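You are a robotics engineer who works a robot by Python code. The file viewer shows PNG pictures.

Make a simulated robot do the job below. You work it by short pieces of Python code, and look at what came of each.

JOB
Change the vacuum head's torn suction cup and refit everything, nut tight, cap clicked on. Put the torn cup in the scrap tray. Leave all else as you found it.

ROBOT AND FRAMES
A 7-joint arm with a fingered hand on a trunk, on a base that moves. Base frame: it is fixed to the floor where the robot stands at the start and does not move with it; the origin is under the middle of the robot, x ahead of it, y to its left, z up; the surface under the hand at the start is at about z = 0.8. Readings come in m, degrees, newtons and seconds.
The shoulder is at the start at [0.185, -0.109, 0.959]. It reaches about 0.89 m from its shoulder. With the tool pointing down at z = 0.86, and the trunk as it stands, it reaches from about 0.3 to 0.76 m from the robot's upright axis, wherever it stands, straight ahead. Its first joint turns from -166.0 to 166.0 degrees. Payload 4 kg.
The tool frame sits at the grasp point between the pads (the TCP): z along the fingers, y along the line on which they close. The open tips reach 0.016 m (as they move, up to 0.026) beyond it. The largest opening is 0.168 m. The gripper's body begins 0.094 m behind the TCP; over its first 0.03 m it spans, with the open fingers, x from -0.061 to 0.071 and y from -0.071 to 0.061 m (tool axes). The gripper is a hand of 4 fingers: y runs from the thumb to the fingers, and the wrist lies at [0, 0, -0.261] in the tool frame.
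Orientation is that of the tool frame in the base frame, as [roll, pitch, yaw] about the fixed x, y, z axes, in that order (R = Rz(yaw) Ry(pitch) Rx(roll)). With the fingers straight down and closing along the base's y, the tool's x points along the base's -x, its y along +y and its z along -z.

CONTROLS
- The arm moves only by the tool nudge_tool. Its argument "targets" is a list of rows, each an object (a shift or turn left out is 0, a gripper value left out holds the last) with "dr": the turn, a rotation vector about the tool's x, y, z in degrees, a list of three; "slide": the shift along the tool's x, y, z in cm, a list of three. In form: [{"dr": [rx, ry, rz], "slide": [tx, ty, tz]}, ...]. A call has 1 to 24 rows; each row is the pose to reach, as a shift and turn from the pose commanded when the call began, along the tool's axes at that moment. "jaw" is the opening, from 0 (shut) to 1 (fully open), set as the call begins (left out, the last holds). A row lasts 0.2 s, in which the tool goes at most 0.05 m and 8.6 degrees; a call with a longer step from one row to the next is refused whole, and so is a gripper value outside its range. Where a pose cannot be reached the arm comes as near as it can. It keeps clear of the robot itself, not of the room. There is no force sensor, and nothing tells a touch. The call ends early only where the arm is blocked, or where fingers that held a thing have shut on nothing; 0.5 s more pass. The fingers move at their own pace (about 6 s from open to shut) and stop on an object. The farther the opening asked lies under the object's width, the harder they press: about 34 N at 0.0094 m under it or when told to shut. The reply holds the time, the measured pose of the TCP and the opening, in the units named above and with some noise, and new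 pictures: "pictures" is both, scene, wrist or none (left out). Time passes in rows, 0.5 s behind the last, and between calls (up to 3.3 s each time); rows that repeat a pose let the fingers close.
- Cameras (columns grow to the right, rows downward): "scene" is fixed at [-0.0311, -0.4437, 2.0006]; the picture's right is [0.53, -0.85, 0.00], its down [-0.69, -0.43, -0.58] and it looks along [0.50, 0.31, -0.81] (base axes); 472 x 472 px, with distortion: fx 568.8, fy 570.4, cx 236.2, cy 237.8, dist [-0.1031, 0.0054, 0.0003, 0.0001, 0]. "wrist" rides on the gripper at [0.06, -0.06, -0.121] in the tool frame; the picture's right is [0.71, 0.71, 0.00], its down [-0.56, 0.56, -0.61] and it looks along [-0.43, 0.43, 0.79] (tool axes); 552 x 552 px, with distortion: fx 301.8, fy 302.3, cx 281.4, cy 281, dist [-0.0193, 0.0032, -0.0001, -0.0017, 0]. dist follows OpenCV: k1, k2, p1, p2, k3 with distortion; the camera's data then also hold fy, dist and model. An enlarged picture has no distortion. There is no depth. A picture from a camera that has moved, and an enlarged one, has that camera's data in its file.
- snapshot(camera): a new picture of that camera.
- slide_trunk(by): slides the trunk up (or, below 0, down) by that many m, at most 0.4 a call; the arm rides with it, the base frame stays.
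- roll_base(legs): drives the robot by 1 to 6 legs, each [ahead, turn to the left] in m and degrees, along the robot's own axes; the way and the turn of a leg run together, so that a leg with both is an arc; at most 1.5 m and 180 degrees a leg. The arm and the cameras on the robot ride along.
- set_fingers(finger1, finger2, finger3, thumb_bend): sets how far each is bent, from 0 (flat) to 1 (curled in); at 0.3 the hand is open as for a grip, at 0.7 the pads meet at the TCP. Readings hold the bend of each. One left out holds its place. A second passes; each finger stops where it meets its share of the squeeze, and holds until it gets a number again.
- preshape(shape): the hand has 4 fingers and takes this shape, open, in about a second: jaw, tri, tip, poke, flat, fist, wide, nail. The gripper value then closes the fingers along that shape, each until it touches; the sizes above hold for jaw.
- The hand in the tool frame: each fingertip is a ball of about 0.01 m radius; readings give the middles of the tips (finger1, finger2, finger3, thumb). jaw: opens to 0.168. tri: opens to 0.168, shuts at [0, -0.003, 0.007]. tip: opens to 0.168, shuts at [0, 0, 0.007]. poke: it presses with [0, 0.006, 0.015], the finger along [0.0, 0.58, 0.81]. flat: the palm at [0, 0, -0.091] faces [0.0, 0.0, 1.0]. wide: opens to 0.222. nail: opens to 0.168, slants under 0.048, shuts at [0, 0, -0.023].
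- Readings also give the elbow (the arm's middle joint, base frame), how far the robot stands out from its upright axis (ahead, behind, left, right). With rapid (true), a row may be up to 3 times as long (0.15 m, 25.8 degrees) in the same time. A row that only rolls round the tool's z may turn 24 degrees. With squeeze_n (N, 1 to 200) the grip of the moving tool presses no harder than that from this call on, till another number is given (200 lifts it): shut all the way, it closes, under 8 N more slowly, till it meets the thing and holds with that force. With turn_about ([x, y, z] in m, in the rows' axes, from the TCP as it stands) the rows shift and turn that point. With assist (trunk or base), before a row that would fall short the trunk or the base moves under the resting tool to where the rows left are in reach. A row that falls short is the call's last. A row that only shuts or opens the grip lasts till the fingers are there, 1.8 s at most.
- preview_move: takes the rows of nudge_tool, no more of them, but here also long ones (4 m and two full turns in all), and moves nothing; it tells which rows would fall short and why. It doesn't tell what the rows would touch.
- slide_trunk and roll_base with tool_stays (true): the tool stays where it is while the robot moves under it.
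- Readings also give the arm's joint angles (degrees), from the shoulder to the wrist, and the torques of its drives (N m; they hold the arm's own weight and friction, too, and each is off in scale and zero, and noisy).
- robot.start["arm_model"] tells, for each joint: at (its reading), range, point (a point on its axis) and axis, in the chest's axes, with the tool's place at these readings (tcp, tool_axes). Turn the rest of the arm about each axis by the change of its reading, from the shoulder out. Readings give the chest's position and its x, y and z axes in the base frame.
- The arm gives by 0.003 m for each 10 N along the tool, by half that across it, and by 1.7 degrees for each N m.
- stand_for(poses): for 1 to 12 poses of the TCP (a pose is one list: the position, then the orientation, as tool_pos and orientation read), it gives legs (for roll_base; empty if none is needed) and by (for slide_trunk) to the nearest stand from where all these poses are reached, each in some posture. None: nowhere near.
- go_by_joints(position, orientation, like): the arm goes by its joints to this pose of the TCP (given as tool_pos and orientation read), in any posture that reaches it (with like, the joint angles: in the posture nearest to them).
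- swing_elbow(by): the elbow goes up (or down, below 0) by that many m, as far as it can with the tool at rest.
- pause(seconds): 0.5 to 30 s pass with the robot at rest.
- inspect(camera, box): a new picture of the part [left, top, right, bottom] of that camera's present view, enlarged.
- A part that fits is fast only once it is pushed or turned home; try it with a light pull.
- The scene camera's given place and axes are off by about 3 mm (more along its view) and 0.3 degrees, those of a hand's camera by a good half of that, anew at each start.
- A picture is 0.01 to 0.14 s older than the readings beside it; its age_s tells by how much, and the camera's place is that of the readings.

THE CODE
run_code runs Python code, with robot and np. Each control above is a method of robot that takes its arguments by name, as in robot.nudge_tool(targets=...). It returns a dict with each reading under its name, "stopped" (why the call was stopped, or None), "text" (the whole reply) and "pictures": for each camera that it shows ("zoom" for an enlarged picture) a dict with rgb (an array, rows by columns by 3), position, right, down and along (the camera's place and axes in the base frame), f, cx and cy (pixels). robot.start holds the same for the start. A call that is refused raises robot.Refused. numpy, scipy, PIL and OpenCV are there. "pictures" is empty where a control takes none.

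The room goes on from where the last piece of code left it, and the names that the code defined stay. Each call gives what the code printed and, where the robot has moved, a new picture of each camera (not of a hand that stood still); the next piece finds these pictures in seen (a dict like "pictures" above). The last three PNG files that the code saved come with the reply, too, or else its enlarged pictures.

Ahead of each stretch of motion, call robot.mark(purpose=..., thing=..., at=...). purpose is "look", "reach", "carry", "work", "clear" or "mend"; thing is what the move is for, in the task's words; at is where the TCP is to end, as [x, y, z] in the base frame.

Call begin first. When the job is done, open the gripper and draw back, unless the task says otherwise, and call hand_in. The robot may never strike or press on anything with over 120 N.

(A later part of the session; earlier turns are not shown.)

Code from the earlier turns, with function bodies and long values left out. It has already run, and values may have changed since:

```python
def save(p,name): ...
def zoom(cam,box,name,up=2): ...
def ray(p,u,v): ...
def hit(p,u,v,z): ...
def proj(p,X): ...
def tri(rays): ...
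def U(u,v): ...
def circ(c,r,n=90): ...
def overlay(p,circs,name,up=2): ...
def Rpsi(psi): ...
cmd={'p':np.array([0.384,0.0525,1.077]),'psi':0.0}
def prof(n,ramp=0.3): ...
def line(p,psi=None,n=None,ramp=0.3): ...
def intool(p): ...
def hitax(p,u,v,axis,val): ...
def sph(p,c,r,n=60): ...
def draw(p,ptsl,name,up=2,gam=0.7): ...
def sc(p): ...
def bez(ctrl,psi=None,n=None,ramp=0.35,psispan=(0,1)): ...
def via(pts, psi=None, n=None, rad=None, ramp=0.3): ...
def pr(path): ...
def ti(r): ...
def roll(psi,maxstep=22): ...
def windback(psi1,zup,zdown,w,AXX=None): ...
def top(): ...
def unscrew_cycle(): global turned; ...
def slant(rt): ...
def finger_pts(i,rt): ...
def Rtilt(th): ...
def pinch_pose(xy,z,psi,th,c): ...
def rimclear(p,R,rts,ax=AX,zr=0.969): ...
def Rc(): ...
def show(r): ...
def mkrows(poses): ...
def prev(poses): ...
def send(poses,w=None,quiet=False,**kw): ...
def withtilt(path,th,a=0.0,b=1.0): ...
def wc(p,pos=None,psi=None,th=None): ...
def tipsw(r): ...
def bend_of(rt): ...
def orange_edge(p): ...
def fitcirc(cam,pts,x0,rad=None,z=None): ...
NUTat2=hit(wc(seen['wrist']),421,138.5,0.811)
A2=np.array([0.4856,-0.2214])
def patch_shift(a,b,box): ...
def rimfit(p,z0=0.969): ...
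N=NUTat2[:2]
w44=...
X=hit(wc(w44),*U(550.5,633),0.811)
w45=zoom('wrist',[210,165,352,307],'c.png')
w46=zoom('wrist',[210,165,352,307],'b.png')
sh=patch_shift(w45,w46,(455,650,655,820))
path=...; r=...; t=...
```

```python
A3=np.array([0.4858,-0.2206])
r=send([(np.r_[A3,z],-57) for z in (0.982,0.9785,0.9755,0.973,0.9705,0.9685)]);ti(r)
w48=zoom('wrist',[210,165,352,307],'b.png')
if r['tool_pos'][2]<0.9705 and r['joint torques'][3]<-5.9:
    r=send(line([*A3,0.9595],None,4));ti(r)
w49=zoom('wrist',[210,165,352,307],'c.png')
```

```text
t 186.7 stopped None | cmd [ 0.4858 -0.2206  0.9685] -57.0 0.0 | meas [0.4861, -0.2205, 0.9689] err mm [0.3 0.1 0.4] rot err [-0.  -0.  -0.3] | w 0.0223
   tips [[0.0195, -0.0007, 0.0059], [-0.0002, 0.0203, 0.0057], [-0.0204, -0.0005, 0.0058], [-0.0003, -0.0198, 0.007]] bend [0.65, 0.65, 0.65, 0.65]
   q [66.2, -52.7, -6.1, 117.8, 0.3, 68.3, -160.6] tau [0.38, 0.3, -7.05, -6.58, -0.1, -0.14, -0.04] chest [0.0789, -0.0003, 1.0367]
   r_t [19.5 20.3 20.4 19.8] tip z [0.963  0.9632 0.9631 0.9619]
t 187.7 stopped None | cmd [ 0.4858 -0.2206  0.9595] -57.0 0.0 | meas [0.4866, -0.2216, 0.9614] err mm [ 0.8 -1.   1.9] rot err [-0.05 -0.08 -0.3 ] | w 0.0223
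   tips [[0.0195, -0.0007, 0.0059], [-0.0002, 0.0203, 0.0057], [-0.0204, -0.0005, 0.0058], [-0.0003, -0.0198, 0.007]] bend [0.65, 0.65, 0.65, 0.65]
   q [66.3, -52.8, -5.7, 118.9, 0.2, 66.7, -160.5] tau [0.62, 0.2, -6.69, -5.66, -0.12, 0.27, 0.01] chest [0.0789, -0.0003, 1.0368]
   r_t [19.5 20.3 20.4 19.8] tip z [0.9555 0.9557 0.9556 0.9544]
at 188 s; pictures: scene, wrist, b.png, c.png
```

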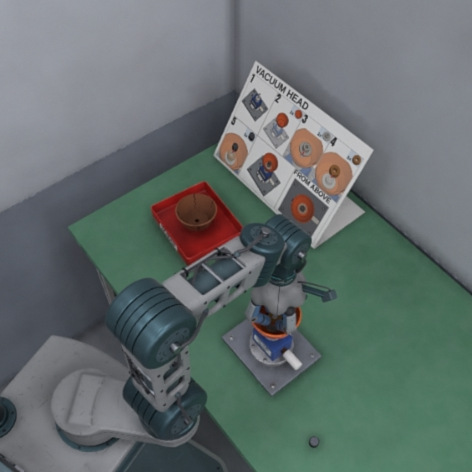

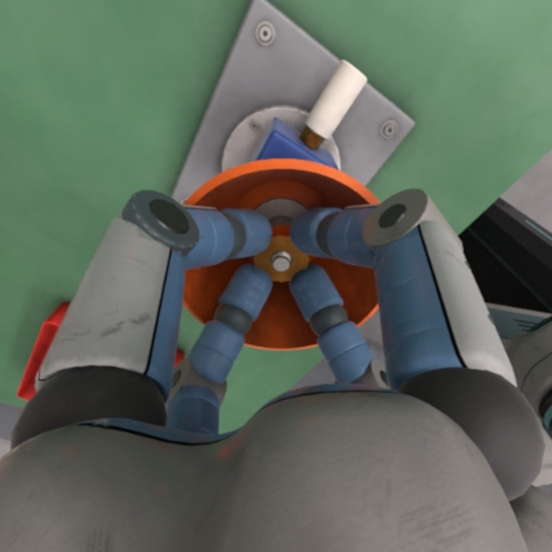

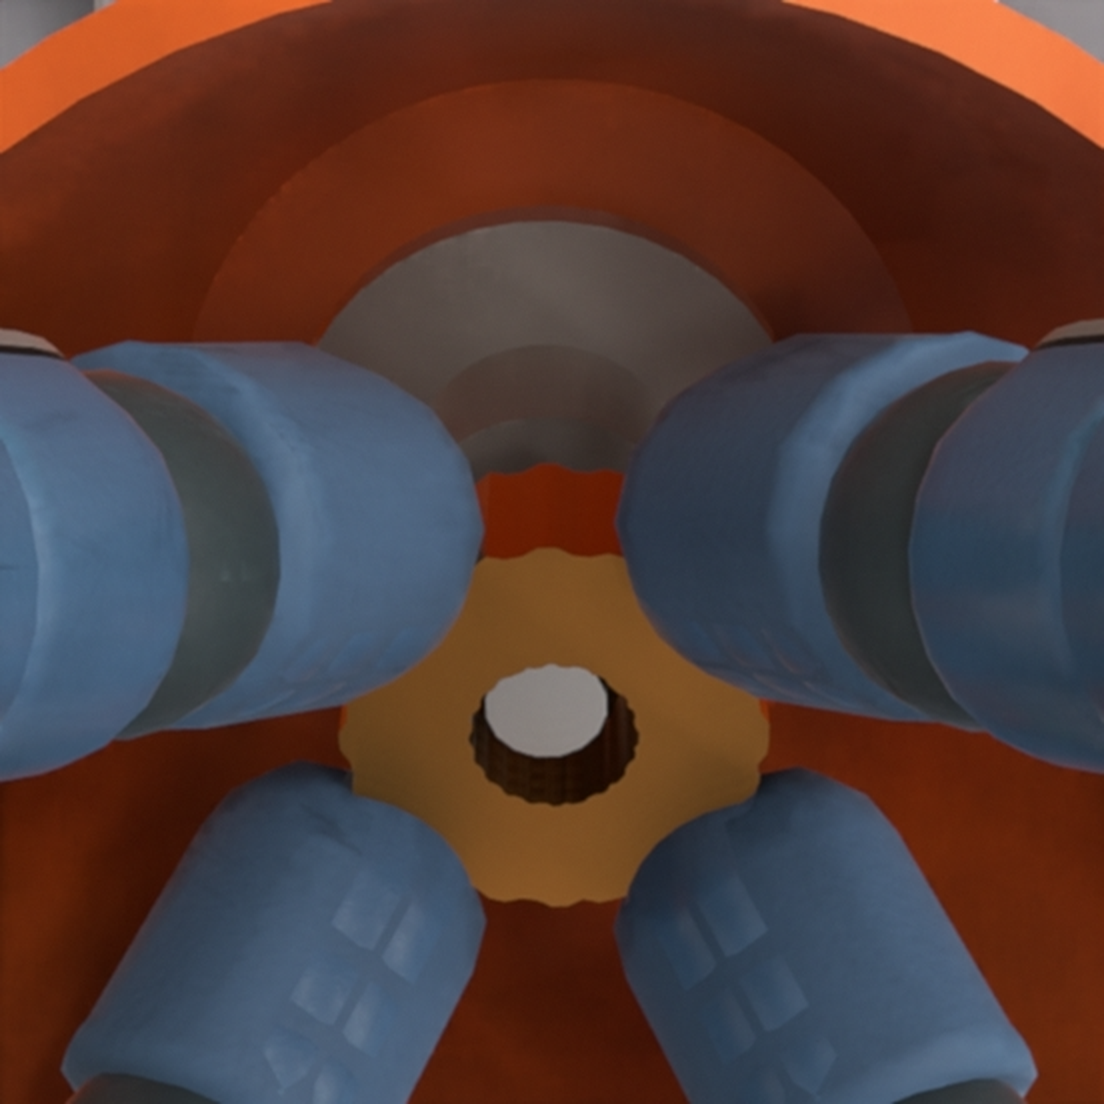

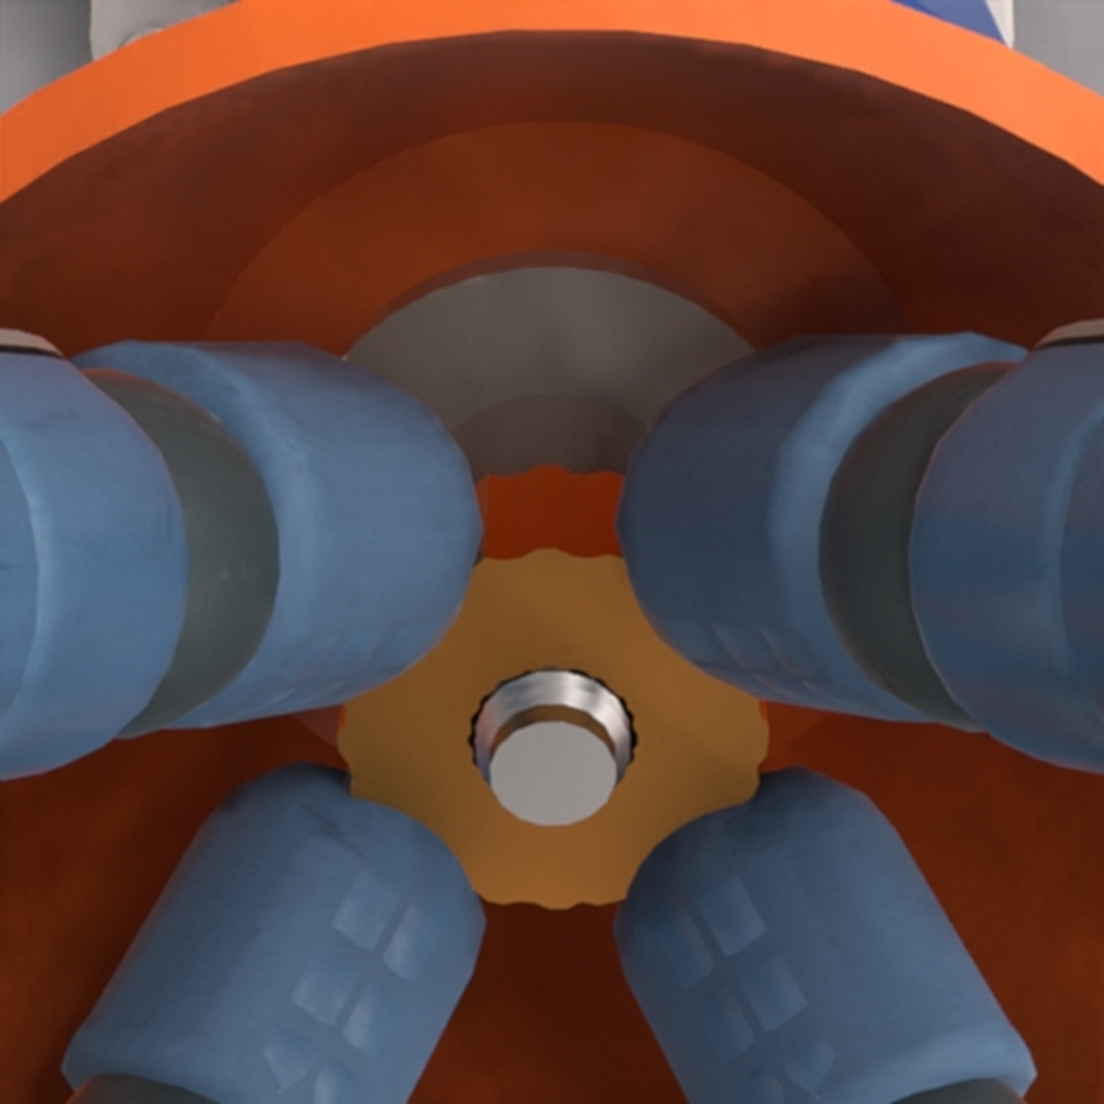

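```python
A3=np.array([0.4858,-0.2209])
def screw_stroke(z1,z2,psi1=272,**kw):
    p0=cmd['psi'];z0=cmd['p'][2]
    path=[(np.r_[A3,(z0+z1)/2],p0+3),(np.r_[A3,z1],p0+11)]
    n=max(2,int(np.ceil((psi1-p0-21)/19.7)))
    path+=[(np.r_[A3,z1],p_) for p_ in p0+11+(psi1-10-p0-11)*prof(n,0.1)]
    path+=[(np.r_[A3,(z1+z2)/2],psi1-2.5),(np.r_[A3,z2],psi1)]
    return send(path,**kw)
def studdiff(p):
    g=np.asarray(p['rgb']).astype(float);col=g[:,268:284].mean(1)
    sat=(col.max(1)-col.min(1))/col.max(1);hue=col[:,1]/col[:,0]
    return col
robot.mark(purpose='work',thing='nut',at=[*A3,0.958])
r=screw_stroke(0.9585,0.9583,w=0.0,squeeze_n=10);ti(r);tin=329
w50=zoom('wrist',[210,165,352,307],'c.png')
```

```text
t 192.1 stopped None | cmd [ 0.4858 -0.2209  0.9583] 272.0 0.0 | meas [0.4865, -0.2199, 0.96] err mm [0.7 1.  1.7] rot err [ 0.1 -0.1 -0.3] | w 0.0229
   tips [[0.0195, -0.0007, 0.0059], [0.0002, 0.0196, 0.0056], [-0.0204, -0.0005, 0.0058], [-0.0003, -0.0198, 0.007]] bend [0.65, 0.65, 0.65, 0.65]
   q [23.4, 15.7, -14.3, 127.7, -0.6, 66.4, 143.9] tau [1.8, 1.38, -4.73, -5.55, 0.57, 0.05, 0.08] chest [0.0794, 0.0008, 1.0384]
   r_t [19.5 19.6 20.4 19.8] tip z [0.9541 0.9544 0.9542 0.953 ]
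at 192 s; pictures: scene, wrist, c.png
```

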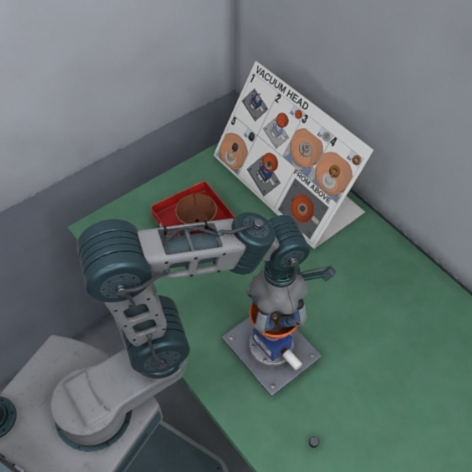

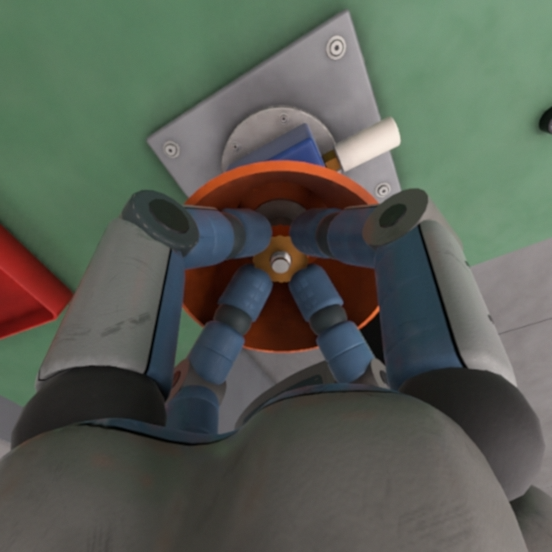

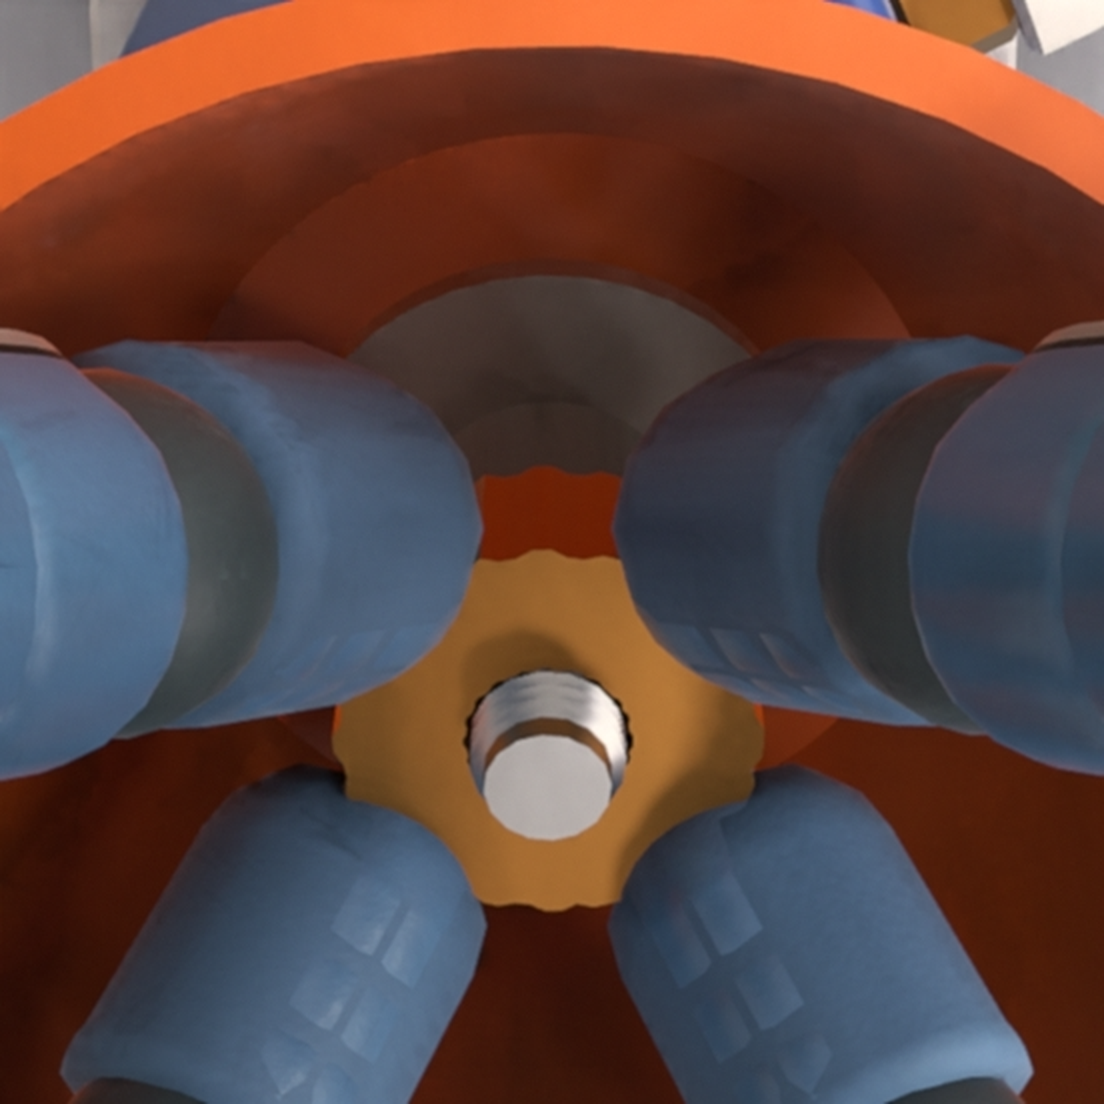

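```python
A3=np.array([0.4857,-0.2205])
def ntop(): return 0.955-tin/240000
def regrip(psi0=-57,sq=10):
    zc=max(0.9545,ntop()+0.0035)
    robot.mark(purpose='reach',thing='nut',at=[*A3,zc])
    r=windback(psi0,0.967,max(0.9578,zc+0.002),0.032,A3)
    if r['stopped']: return r,False
    r=send(line([*A3,zc],None,2),w=0.0,squeeze_n=sq);ti(r)
    T=np.array(r['fingertips'])
    return r,(not r['stopped']) and 0.018<np.hypot(T[:,0],T[:,1]).mean()<0.023
for k in range(3):
    r,ok=regrip()
    if not ok: print('bad grip');break
    zn=r['tool_pos'][2]
    robot.mark(purpose='work',thing='nut',at=[*A3,zn-0.0016])
    r=screw_stroke(zn-0.0012,zn-0.0016,psi1=218);ti(r);tin+=275
    zoom('wrist',[210,165,352,307],'abc'[k]+'.png');print('== in',tin,ntop())
    T=np.array(r['fingertips'])
    if r['stopped'] or np.hypot(T[:,0],T[:,1]).mean()<0.018: break
```

```text
t 197.3 stopped None | cmd [ 0.4857 -0.2205  0.9591] -57.0 0.0 | meas [0.486, -0.22, 0.9615] err mm [0.3 0.5 2.4] rot err [-0.08  0.05  0.1 ] | w 0.0324
   tips [[0.0244, 0.0, 0.0063], [-0.0006, 0.026, 0.0053], [-0.0244, 0.0001, 0.0066], [0.0002, -0.0257, 0.0055]] bend [0.63, 0.63, 0.63, 0.62]
   q [67.4, -54.1, -5.1, 118.5, 0.1, 66.4, -160.4] tau [-0.18, -0.04, -6.22, -5.62, -0.07, -0.24, 0.01] chest [0.079, 0.0005, 1.0387]
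t 198.2 stopped None | cmd [ 0.4857 -0.2205  0.9571] -57.0 0.0 | meas [0.4857, -0.2208, 0.9575] err mm [ 0.  -0.3  0.4] rot err [-0.08  0.05 -0.2 ] | w 0.0244
   tips [[0.02, 0.0003, 0.0057], [0.0002, 0.0203, 0.0059], [-0.0199, 0.0, 0.006], [-0.0002, -0.0193, 0.0061]] bend [0.65, 0.65, 0.65, 0.64]
   q [67.4, -54.1, -4.8, 118.8, 0.2, 66.0, -160.3] tau [0.09, 0.19, -6.86, -6.21, 0.01, -0.21, 0.02] chest [0.0793, 0.0004, 1.0386]
   r_t [20.  20.3 19.9 19.3] tip z [0.9518 0.9516 0.9515 0.9514]
t 202.0 stopped None | cmd [ 0.4857 -0.2205  0.9559] 218.0 0.0 | meas [0.4859, -0.2207, 0.9583] err mm [ 0.2 -0.2  2.4] rot err [ 0.08 -0.06 -0.2 ] | w 0.0247
   tips [[0.02, 0.0003, 0.0057], [0.0002, 0.0203, 0.0059], [-0.0199, 0.0, 0.006], [-0.0013, -0.0203, 0.0051]] bend [0.65, 0.65, 0.65, 0.64]
   q [32.5, 0.0, -14.9, 128.7, 0.0, 66.2, 95.7] tau [-0.11, 0.45, -4.83, -6.49, 0.12, -0.06, 0.06] chest [0.0794, 0.0005, 1.0379]
   r_t [20.  20.3 19.9 20.3] tip z [0.9526 0.9524 0.9523 0.9532]
== in 604 0.9524833333333333
t 206.6 stopped None | cmd [ 0.4857 -0.2205  0.958 ] -57.0 0.0 | meas [0.4867, -0.2204, 0.9606] err mm [1.  0.1 2.6] rot err [-0.02 -0.22  0.2 ] | w 0.0309
   tips [[0.0254, -0.0004, 0.0075], [0.0004, 0.0256, 0.0069], [-0.025, 0.0009, 0.0071], [0.0, -0.0249, 0.0073]] bend [0.63, 0.63, 0.63, 0.63]
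   q [67.7, -54.4, -5.0, 118.5, -0.2, 66.2, -160.3] tau [-0.23, 0.48, -5.47, -5.39, -0.08, -0.2, 0.09] chest [0.0791, 0.0006, 1.0387]
t 207.6 stopped None | cmd [ 0.4857 -0.2205  0.956 ] -57.0 0.0 | meas [0.4864, -0.221, 0.9566] err mm [ 0.7 -0.5  0.6] rot err [-0.03 -0.22 -0.1 ] | w 0.0243
   tips [[0.0207, 0.0005, 0.0067], [0.0001, 0.0202, 0.0061], [-0.0195, -0.0002, 0.006], [0.0002, -0.0203, 0.0065]] bend [0.65, 0.65, 0.65, 0.64]
   q [67.7, -54.4, -4.8, 119.0, 0.0, 65.7, -160.2] tau [-0.14, -0.04, -6.7, -6.03, 0.03, -0.24, 0.0] chest [0.0793, 0.0004, 1.0386]
   r_t [20.7 20.2 19.5 20.3] tip z [0.9499 0.9505 0.9506 0.9501]
t 211.3 stopped None | cmd [ 0.4857 -0.2205  0.955 ] 218.0 0.0 | meas [0.4854, -0.2198, 0.9551] err mm [-0.3  0.7  0.1] rot err [ 0.17 -0.26  0.  ] | w 0.0241
   tips [[0.0204, 0.0007, 0.0056], [0.0001, 0.0202, 0.0061], [-0.0195, -0.0002, 0.006], [0.0002, -0.0203, 0.0065]] bend [0.65, 0.65, 0.65, 0.64]
   q [32.9, -0.2, -14.9, 128.9, -0.7, 65.8, 95.9] tau [-0.14, 0.73, -4.38, -5.78, 0.11, 0.05, 0.08] chest [0.0793, 0.0006, 1.0385]
   r_t [20.4 20.2 19.5 20.3] tip z [0.9495 0.949  0.9491 0.9486]
== in 879 0.9513375
t 215.9 stopped None | cmd [ 0.4857 -0.2205  0.9578] -57.0 0.0 | meas [0.4857, -0.2213, 0.9621] err mm [ 0.  -0.8  4.3] rot err [ 0.2  -0.25  0.2 ] | w 0.0312
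   tips [[0.0254, 0.0005, 0.0061], [-0.0002, 0.0249, 0.0066], [-0.0251, -0.0005, 0.007], [0.0006, -0.0256, 0.0072]] bend [0.63, 0.63, 0.63, 0.63]
   q [67.8, -54.4, -5.0, 118.4, -0.3, 66.4, -160.4] tau [0.47, 0.26, -5.75, -4.97, -0.08, -0.17, 0.03] chest [0.079, 0.0005, 1.0381]
t 216.9 stopped None | cmd [ 0.4857 -0.2205  0.9548] -57.0 0.0 | meas [0.4848, -0.2216, 0.9566] err mm [-0.9 -1.1  1.8] rot err [ 0.03 -0.14 -0.  ] | w 0.0236
   tips [[0.021, 0.0003, 0.0062], [-0.0003, 0.0202, 0.0052], [-0.0201, -0.0005, 0.0062], [0.0007, -0.0201, 0.0064]] bend [0.65, 0.65, 0.65, 0.64]
   q [67.7, -54.5, -4.7, 119.0, -0.1, 65.6, -160.2] tau [-0.53, -0.41, -6.35, -5.11, -0.31, 0.28, 0.01] chest [0.0794, 0.0003, 1.038]
   r_t [21.  20.2 20.1 20.1] tip z [0.9504 0.9514 0.9504 0.9502]
t 220.7 stopped None | cmd [ 0.4857 -0.2205  0.955 ] 218.0 0.0 | meas [0.4844, -0.2214, 0.9563] err mm [-1.3 -0.9  1.3] rot err [-0.06 -0.08  0.1 ] | w 0.0238
   tips [[0.0197, 0.0003, 0.0063], [-0.0003, 0.0202, 0.0052], [-0.0201, -0.0005, 0.0062], [0.0007, -0.0201, 0.0064]] bend [0.65, 0.65, 0.65, 0.64]
   q [33.2, -1.5, -14.9, 129.0, 0.3, 65.8, 95.9] tau [-0.04, 0.71, -5.14, -6.21, 0.23, -0.04, 0.21] chest [0.0793, 0.0004, 1.0387]
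   r_t [19.7 20.2 20.1 20.1] tip z [0.95   0.9511 0.9501 0.9499]
== in 1154 0.9501916666666667
at 221 s; pictures: scene, wrist, a.png, b.png, c.png
```

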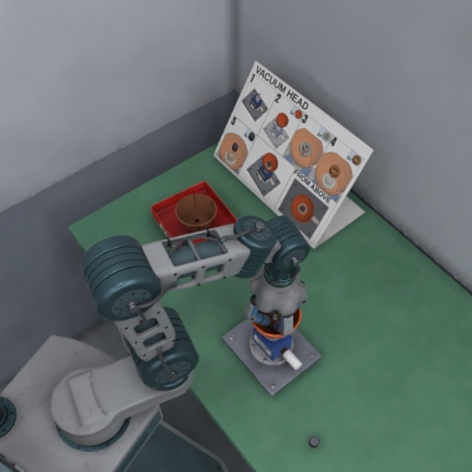

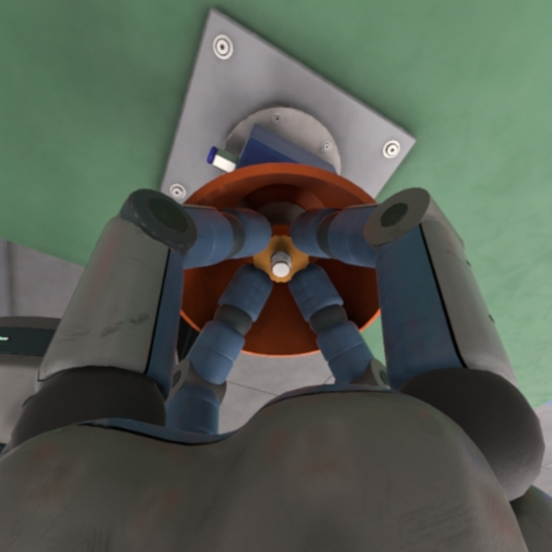

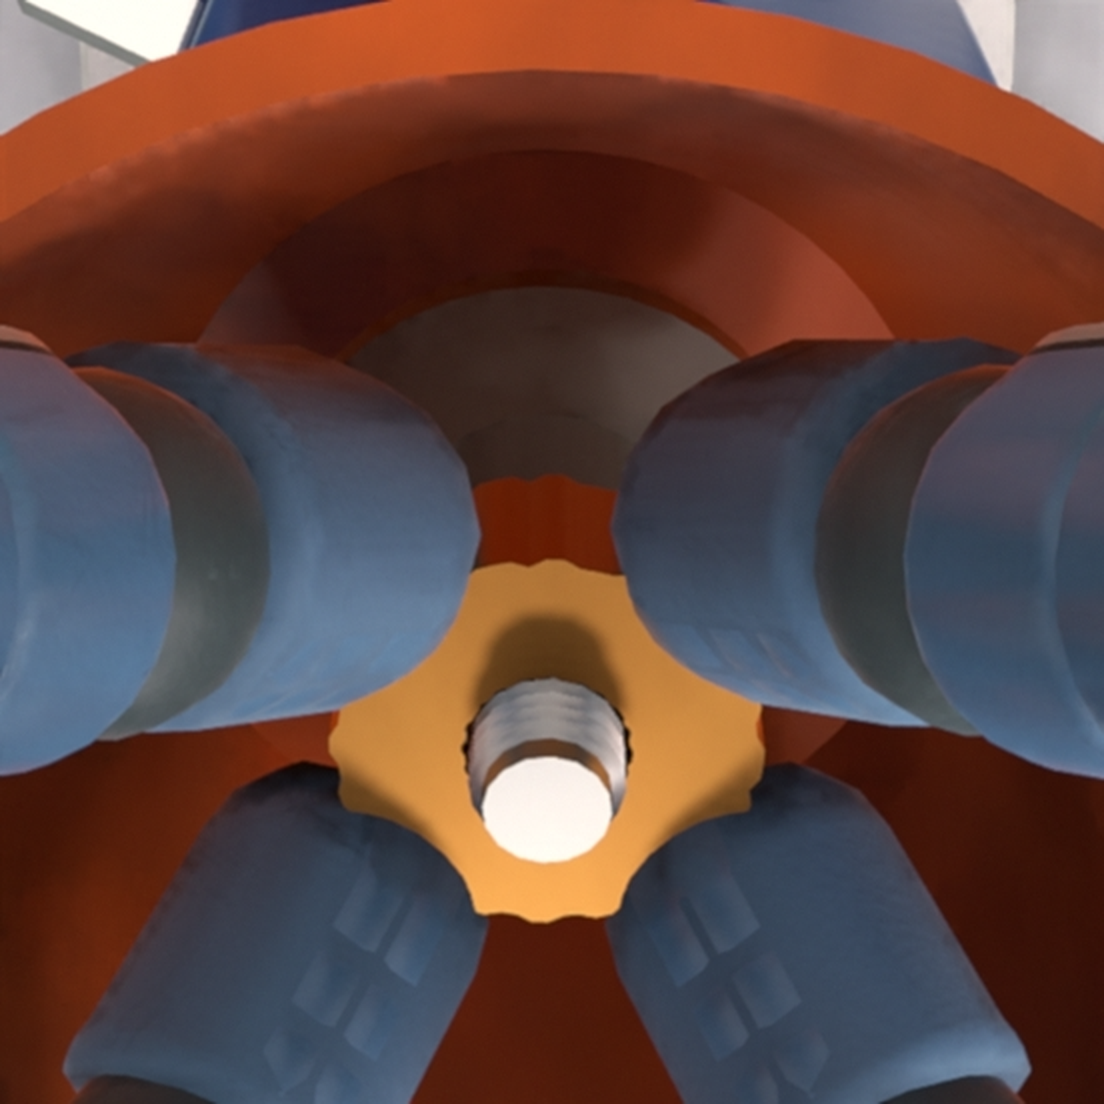

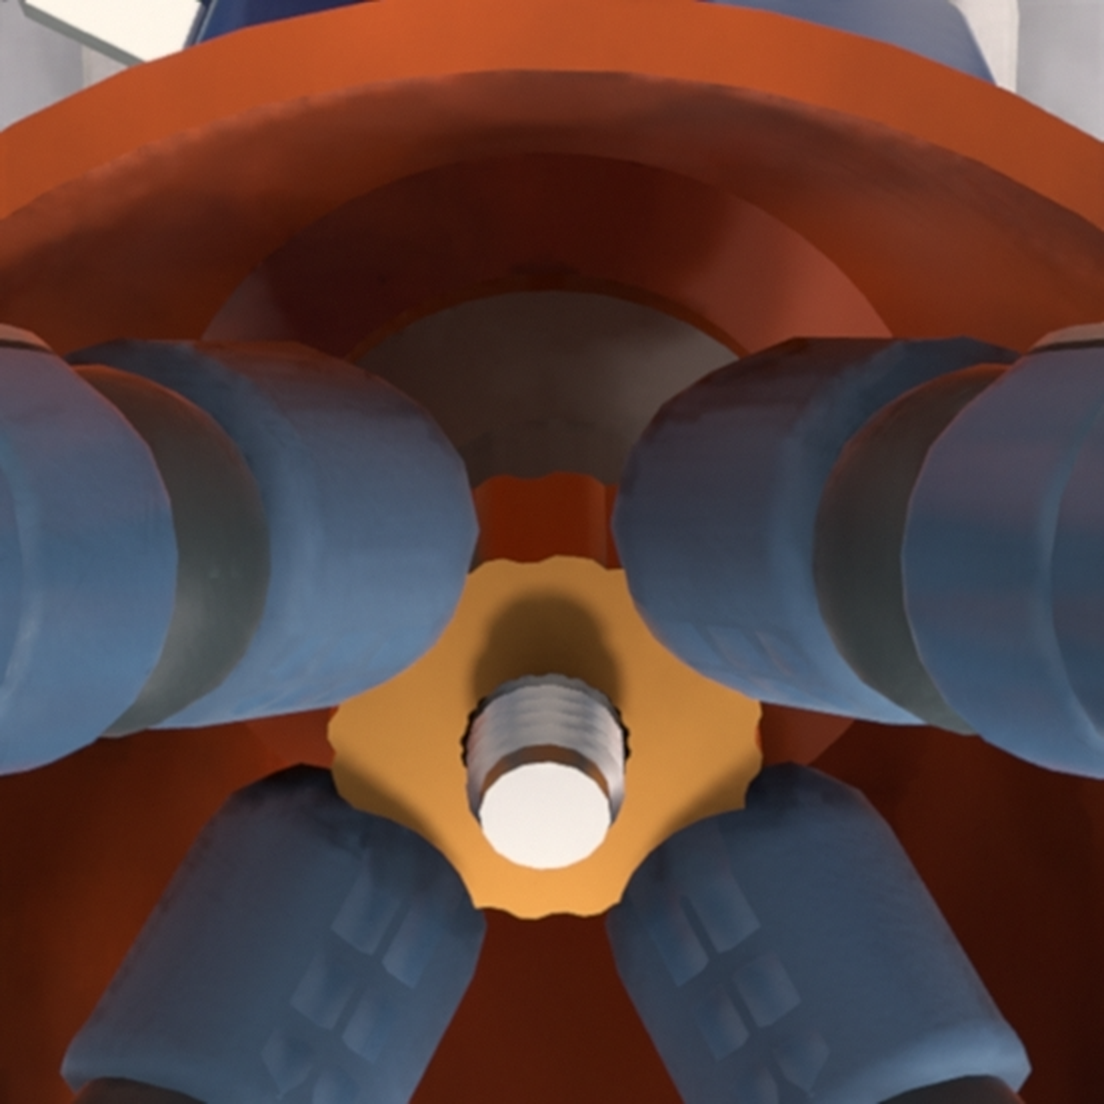

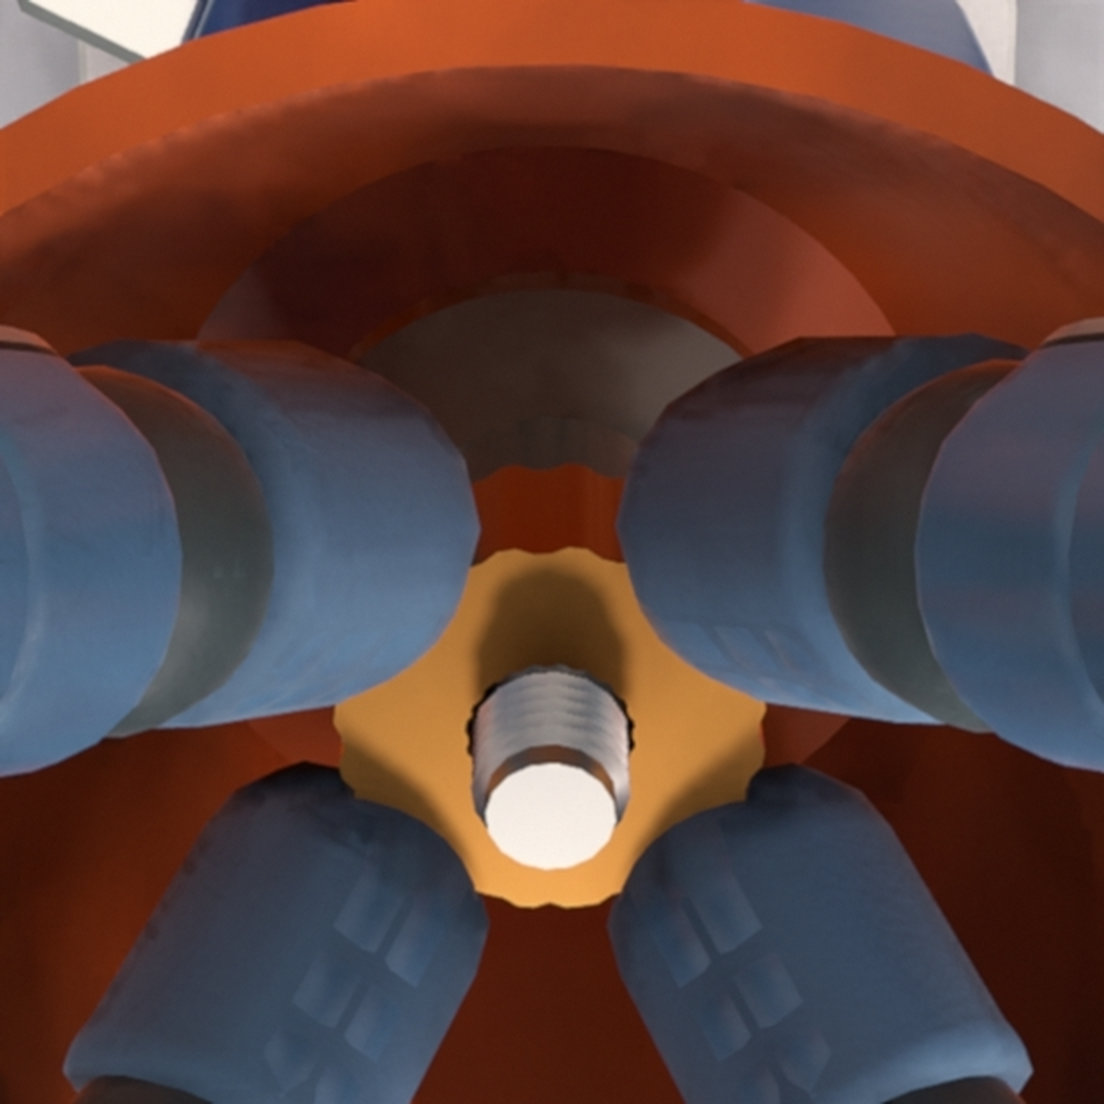

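```python
r,ok=regrip(-58)
w51=zoom('wrist',[210,165,352,307],'b.png')
if ok:
    zn=r['tool_pos'][2]
    robot.mark(purpose='work',thing='nut',at=[*A3,0.9545])
    r=screw_stroke(0.9548,0.9545,psi1=162);ti(r);tin+=220
    w52=zoom('wrist',[210,165,352,307],'c.png')
```

```text
t 225.3 stopped None | cmd [ 0.4857 -0.2205  0.9578] -58.0 0.0 | meas [0.4844, -0.2205, 0.9608] err mm [-1.3  0.   3. ] rot err [-0.02 -0.22 -0.2 ] | w 0.0309
   tips [[0.0251, -0.0006, 0.0066], [-0.0001, 0.0238, 0.0064], [-0.025, 0.0, 0.0069], [-0.0007, -0.0252, 0.0067]] bend [0.63, 0.63, 0.63, 0.63]
   q [67.9, -54.8, -4.8, 118.2, 0.1, 66.5, -161.2] tau [0.0, -0.11, -5.65, -4.56, 0.04, -0.23, 0.01] chest [0.079, 0.0006, 1.0382]
t 226.3 stopped None | cmd [ 0.4857 -0.2205  0.9545] -58.0 0.0 | meas [0.486, -0.2205, 0.9569] err mm [0.3 0.  2.4] rot err [-0.08  0.05 -0.2 ] | w 0.0245
   tips [[0.0201, 0.0, 0.0054], [0.0001, 0.0197, 0.006], [-0.0196, 0.0001, 0.0059], [0.0004, -0.0196, 0.0059]] bend [0.65, 0.65, 0.65, 0.64]
   q [68.0, -54.9, -4.5, 118.7, 0.1, 65.7, -161.2] tau [0.58, 0.25, -5.82, -4.9, 0.06, 0.1, -0.01] chest [0.0793, 0.0005, 1.0381]
   r_t [20.1 19.7 19.6 19.6] tip z [0.9515 0.9509 0.951  0.951 ]
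t 229.6 stopped None | cmd [ 0.4857 -0.2205  0.9545] 162.0 0.0 | meas [0.4852, -0.2201, 0.9548] err mm [-0.5  0.4  0.3] rot err [-0.03 -0.22 -0.2 ] | w 0.0251
   tips [[0.0201, 0.0, 0.0054], [0.0001, 0.0197, 0.006], [-0.0196, 0.0001, 0.0059], [0.0004, -0.0196, 0.0059]] bend [0.65, 0.65, 0.65, 0.64]
   q [42.6, -16.7, -14.1, 128.3, -0.2, 65.5, 46.4] tau [-0.17, 0.52, -4.54, -5.27, 0.06, -0.05, 0.04] chest [0.0792, 0.0005, 1.0388]
   r_t [20.1 19.7 19.6 19.6] tip z [0.9494 0.9488 0.9489 0.9489]
at 230 s; pictures: scene, wrist, b.png, c.png
```

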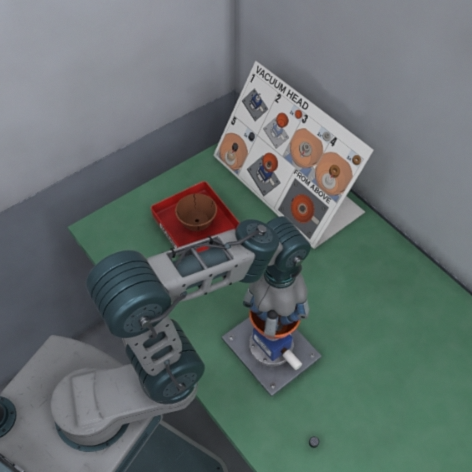

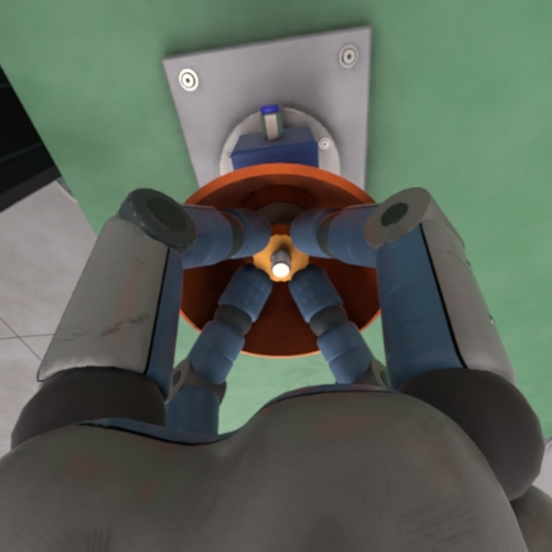

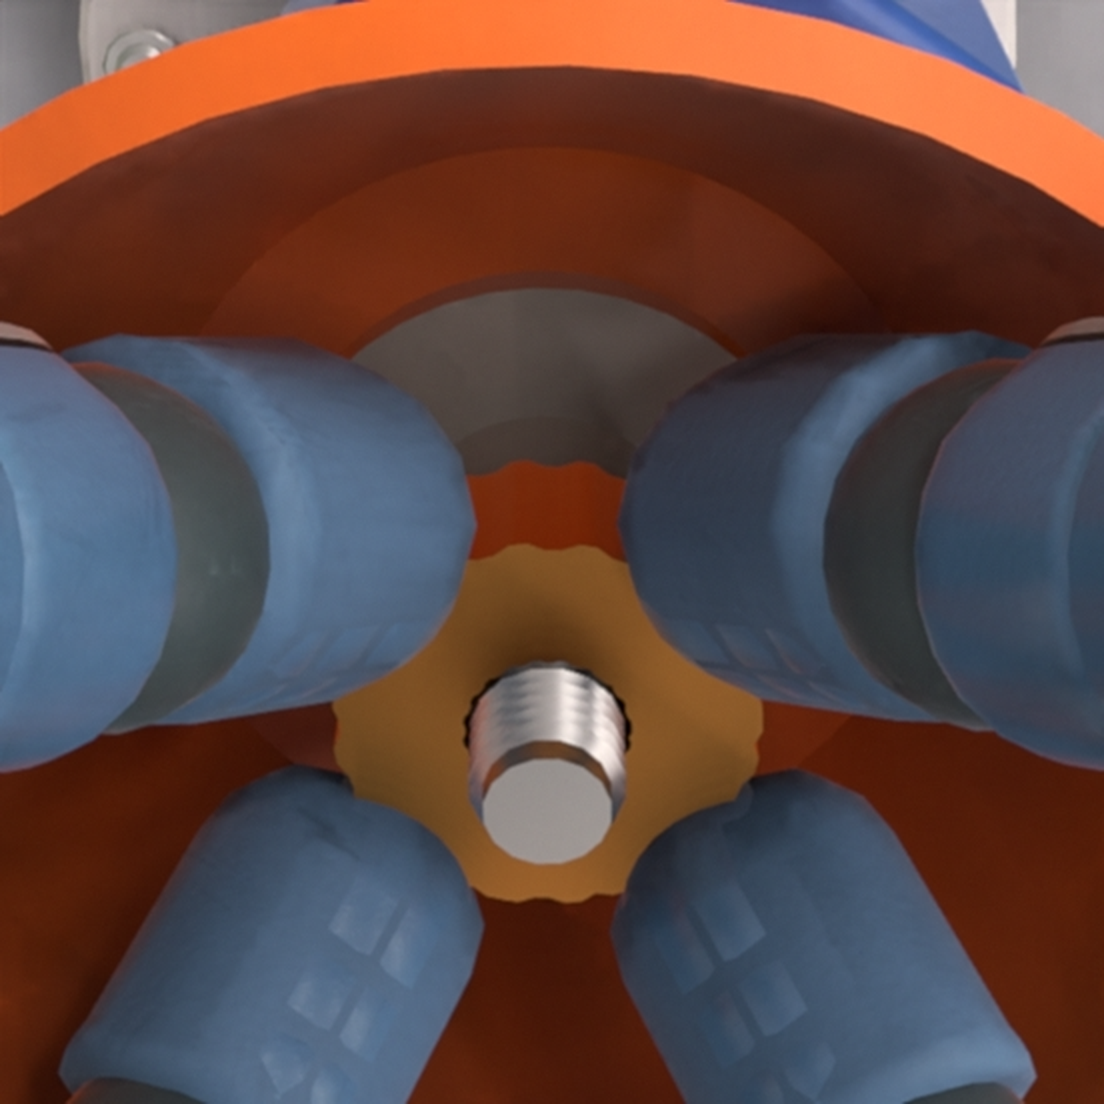

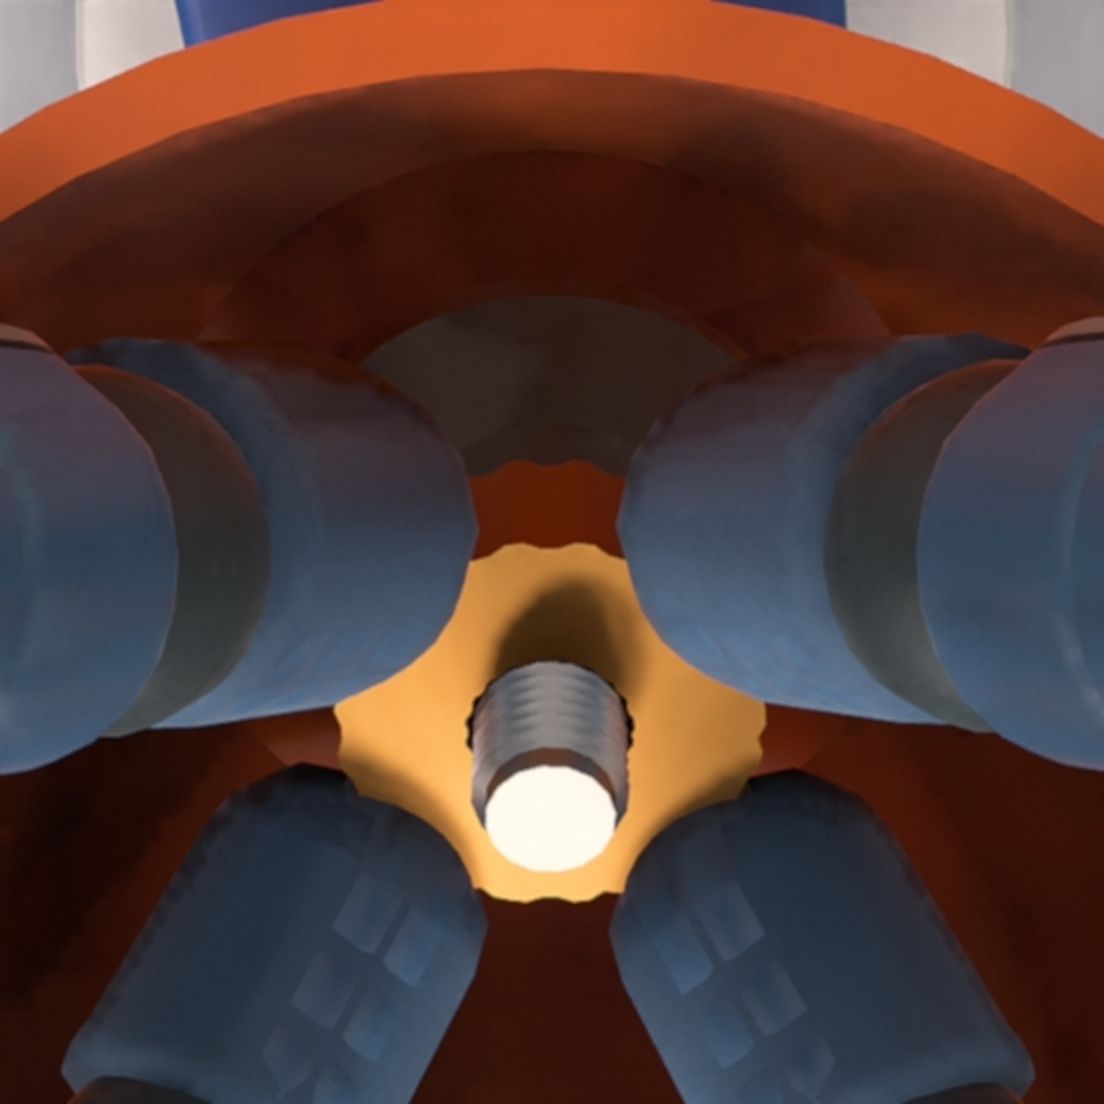

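```python
r=send(line([*A3,0.9542],207,7),w=0.0,squeeze_n=16);ti(r);tin+=45
w53=zoom('wrist',[210,165,352,307],'b.png')
if r['joint torques'][6]<0.2:
    r=send(line([*A3,0.954],234,5));ti(r);tin+=27
    w54=zoom('wrist',[210,165,352,307],'c.png')
print(tin)
```

```text
t 231.4 stopped None | cmd [ 0.4857 -0.2205  0.9542] 207.0 0.0 | meas [0.4853, -0.22, 0.955] err mm [-0.4  0.5  0.8] rot err [-0.18 -0.36 -0.3 ] | w 0.0251
   tips [[0.0201, 0.0, 0.0054], [0.0001, 0.0197, 0.006], [-0.0189, 0.0, 0.006], [0.0004, -0.0196, 0.0059]] bend [0.65, 0.65, 0.66, 0.64]
   q [36.2, -6.2, -15.0, 129.2, -0.1, 65.5, 87.3] tau [-0.05, 0.67, -3.99, -5.11, -0.02, 0.15, 0.14] chest [0.0806, 0.0004, 1.0384]
   r_t [20.1 19.7 18.9 19.6] tip z [0.9496 0.949  0.949  0.9491]
t 232.6 stopped None | cmd [ 0.4857 -0.2205  0.954 ] 234.0 0.0 | meas [0.4854, -0.22, 0.955] err mm [-0.3  0.5  1. ] rot err [ 0.06 -0.08 -0.1 ] | w 0.0247
   tips [[0.0201, 0.0, 0.0054], [0.0001, 0.0197, 0.006], [-0.0189, 0.0, 0.006], [0.0004, -0.0196, 0.0059]] bend [0.65, 0.65, 0.66, 0.64]
   q [31.5, 1.9, -14.8, 129.0, -0.3, 65.7, 110.9] tau [-0.16, 0.75, -4.11, -4.97, 0.21, -0.03, 0.22] chest [0.0806, 0.0004, 1.0384]
   r_t [20.1 19.7 18.9 19.6] tip z [0.9496 0.949  0.949  0.9491]
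1446
at 233 s; pictures: scene, wrist, b.png, c.png
```

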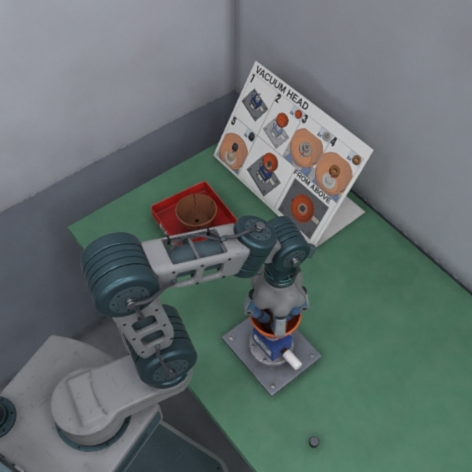

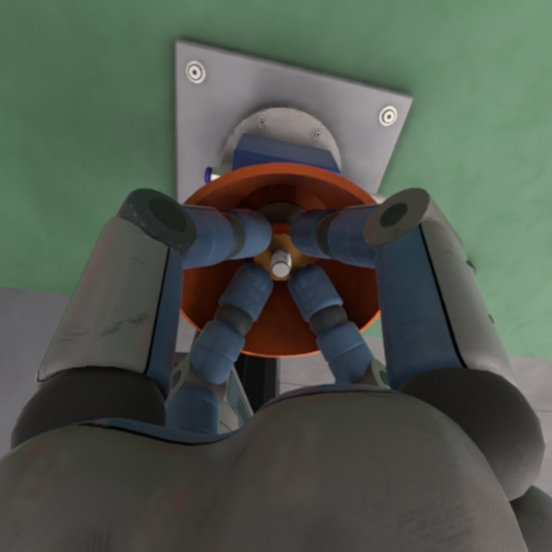

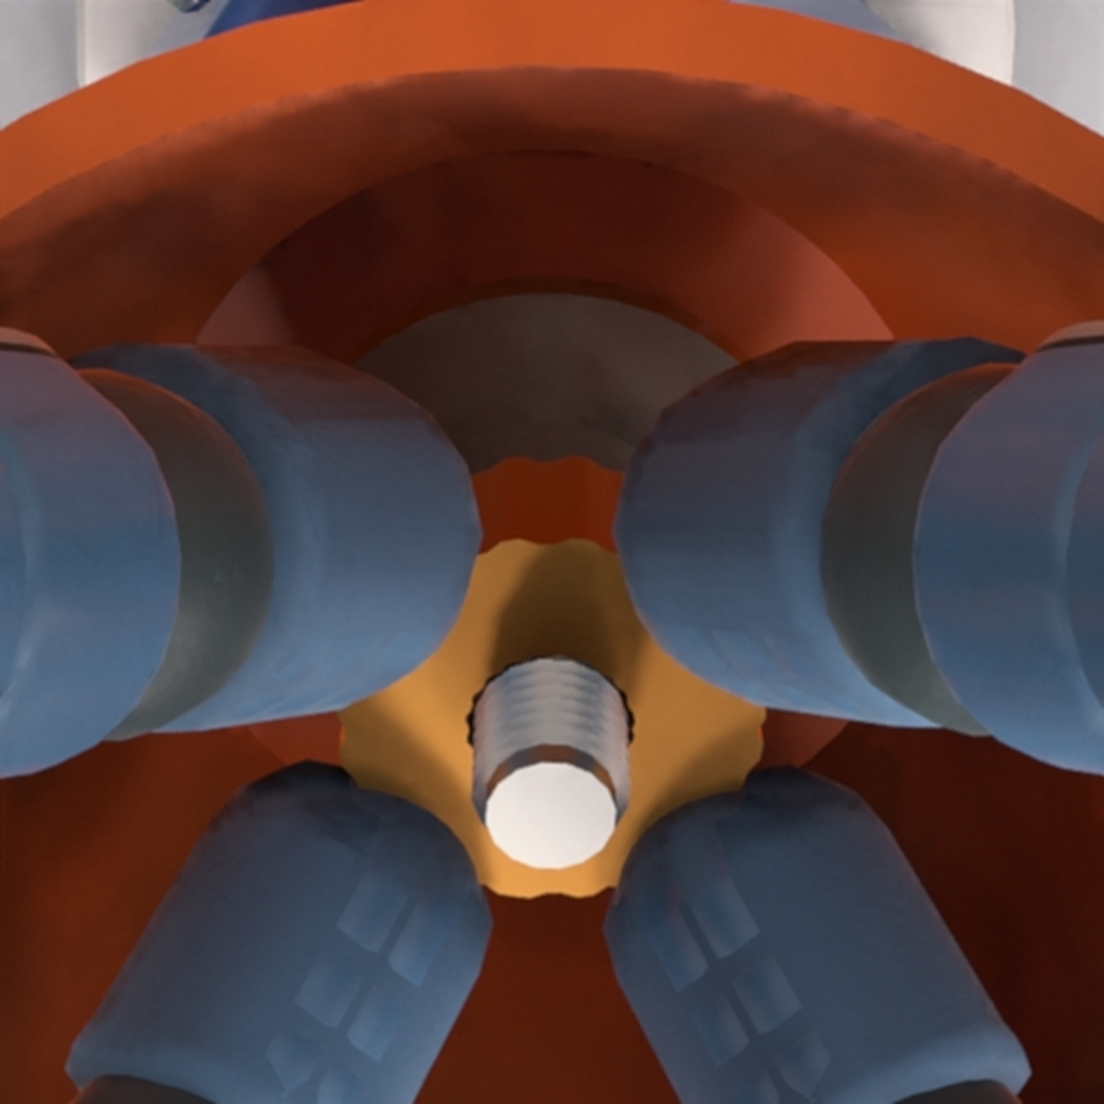

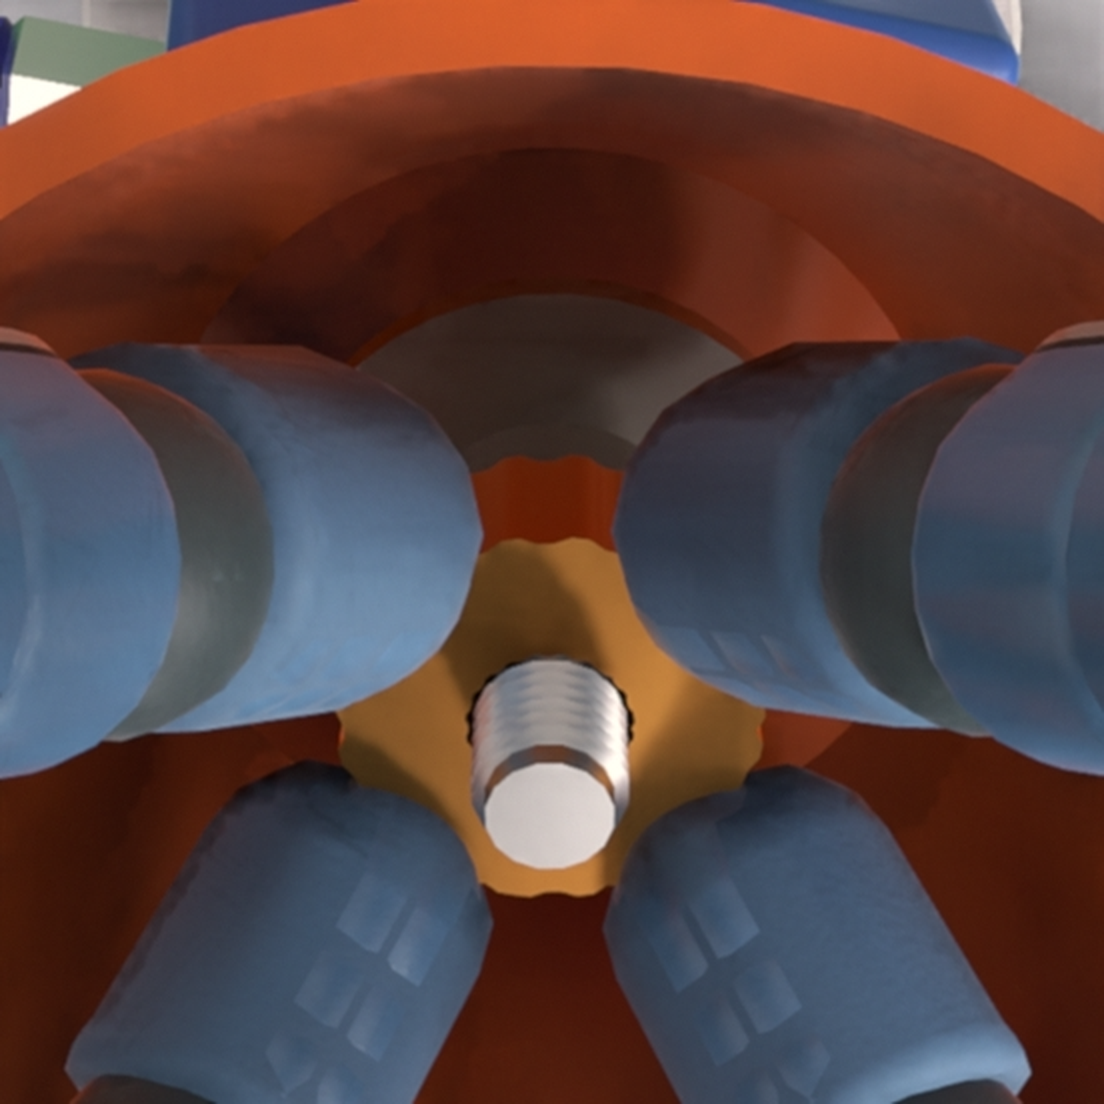

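```python
r=send(line([*A3,0.954],243,3));ti(r);tin+=9
w55=zoom('wrist',[210,165,352,307],'b.png');sh=patch_shift(w54,w55,(490,440,606,570));print(sh)
if abs(sh[0])<5 and r['joint torques'][6]<0.45:
    r=send(line([*A3,0.954],252,3));ti(r);tin+=9
    w56=zoom('wrist',[210,165,352,307],'c.png');print(patch_shift(w55,w56,(490,440,606,570)))
```

```text
t 233.5 stopped None | cmd [ 0.4857 -0.2205  0.954 ] 243.0 0.0 | meas [0.4855, -0.22, 0.955] err mm [-0.2  0.5  1. ] rot err [ 0.05 -0.09  0.4 ] | w 0.0247
   tips [[0.0201, 0.0, 0.0054], [0.0001, 0.0197, 0.006], [-0.0189, 0.0, 0.006], [0.0004, -0.0196, 0.0059]] bend [0.65, 0.65, 0.66, 0.64]
   q [29.9, 4.4, -14.8, 129.0, -0.3, 65.7, 118.4] tau [-0.41, 0.56, -3.72, -5.35, 0.1, 0.11, 0.2] chest [0.0806, 0.0004, 1.0384]
   r_t [20.1 19.7 18.9 19.6] tip z [0.9496 0.949  0.949  0.9491]
(-8, 2, 0.8660858273506165)
at 233 s; pictures: scene, wrist, b.png
```

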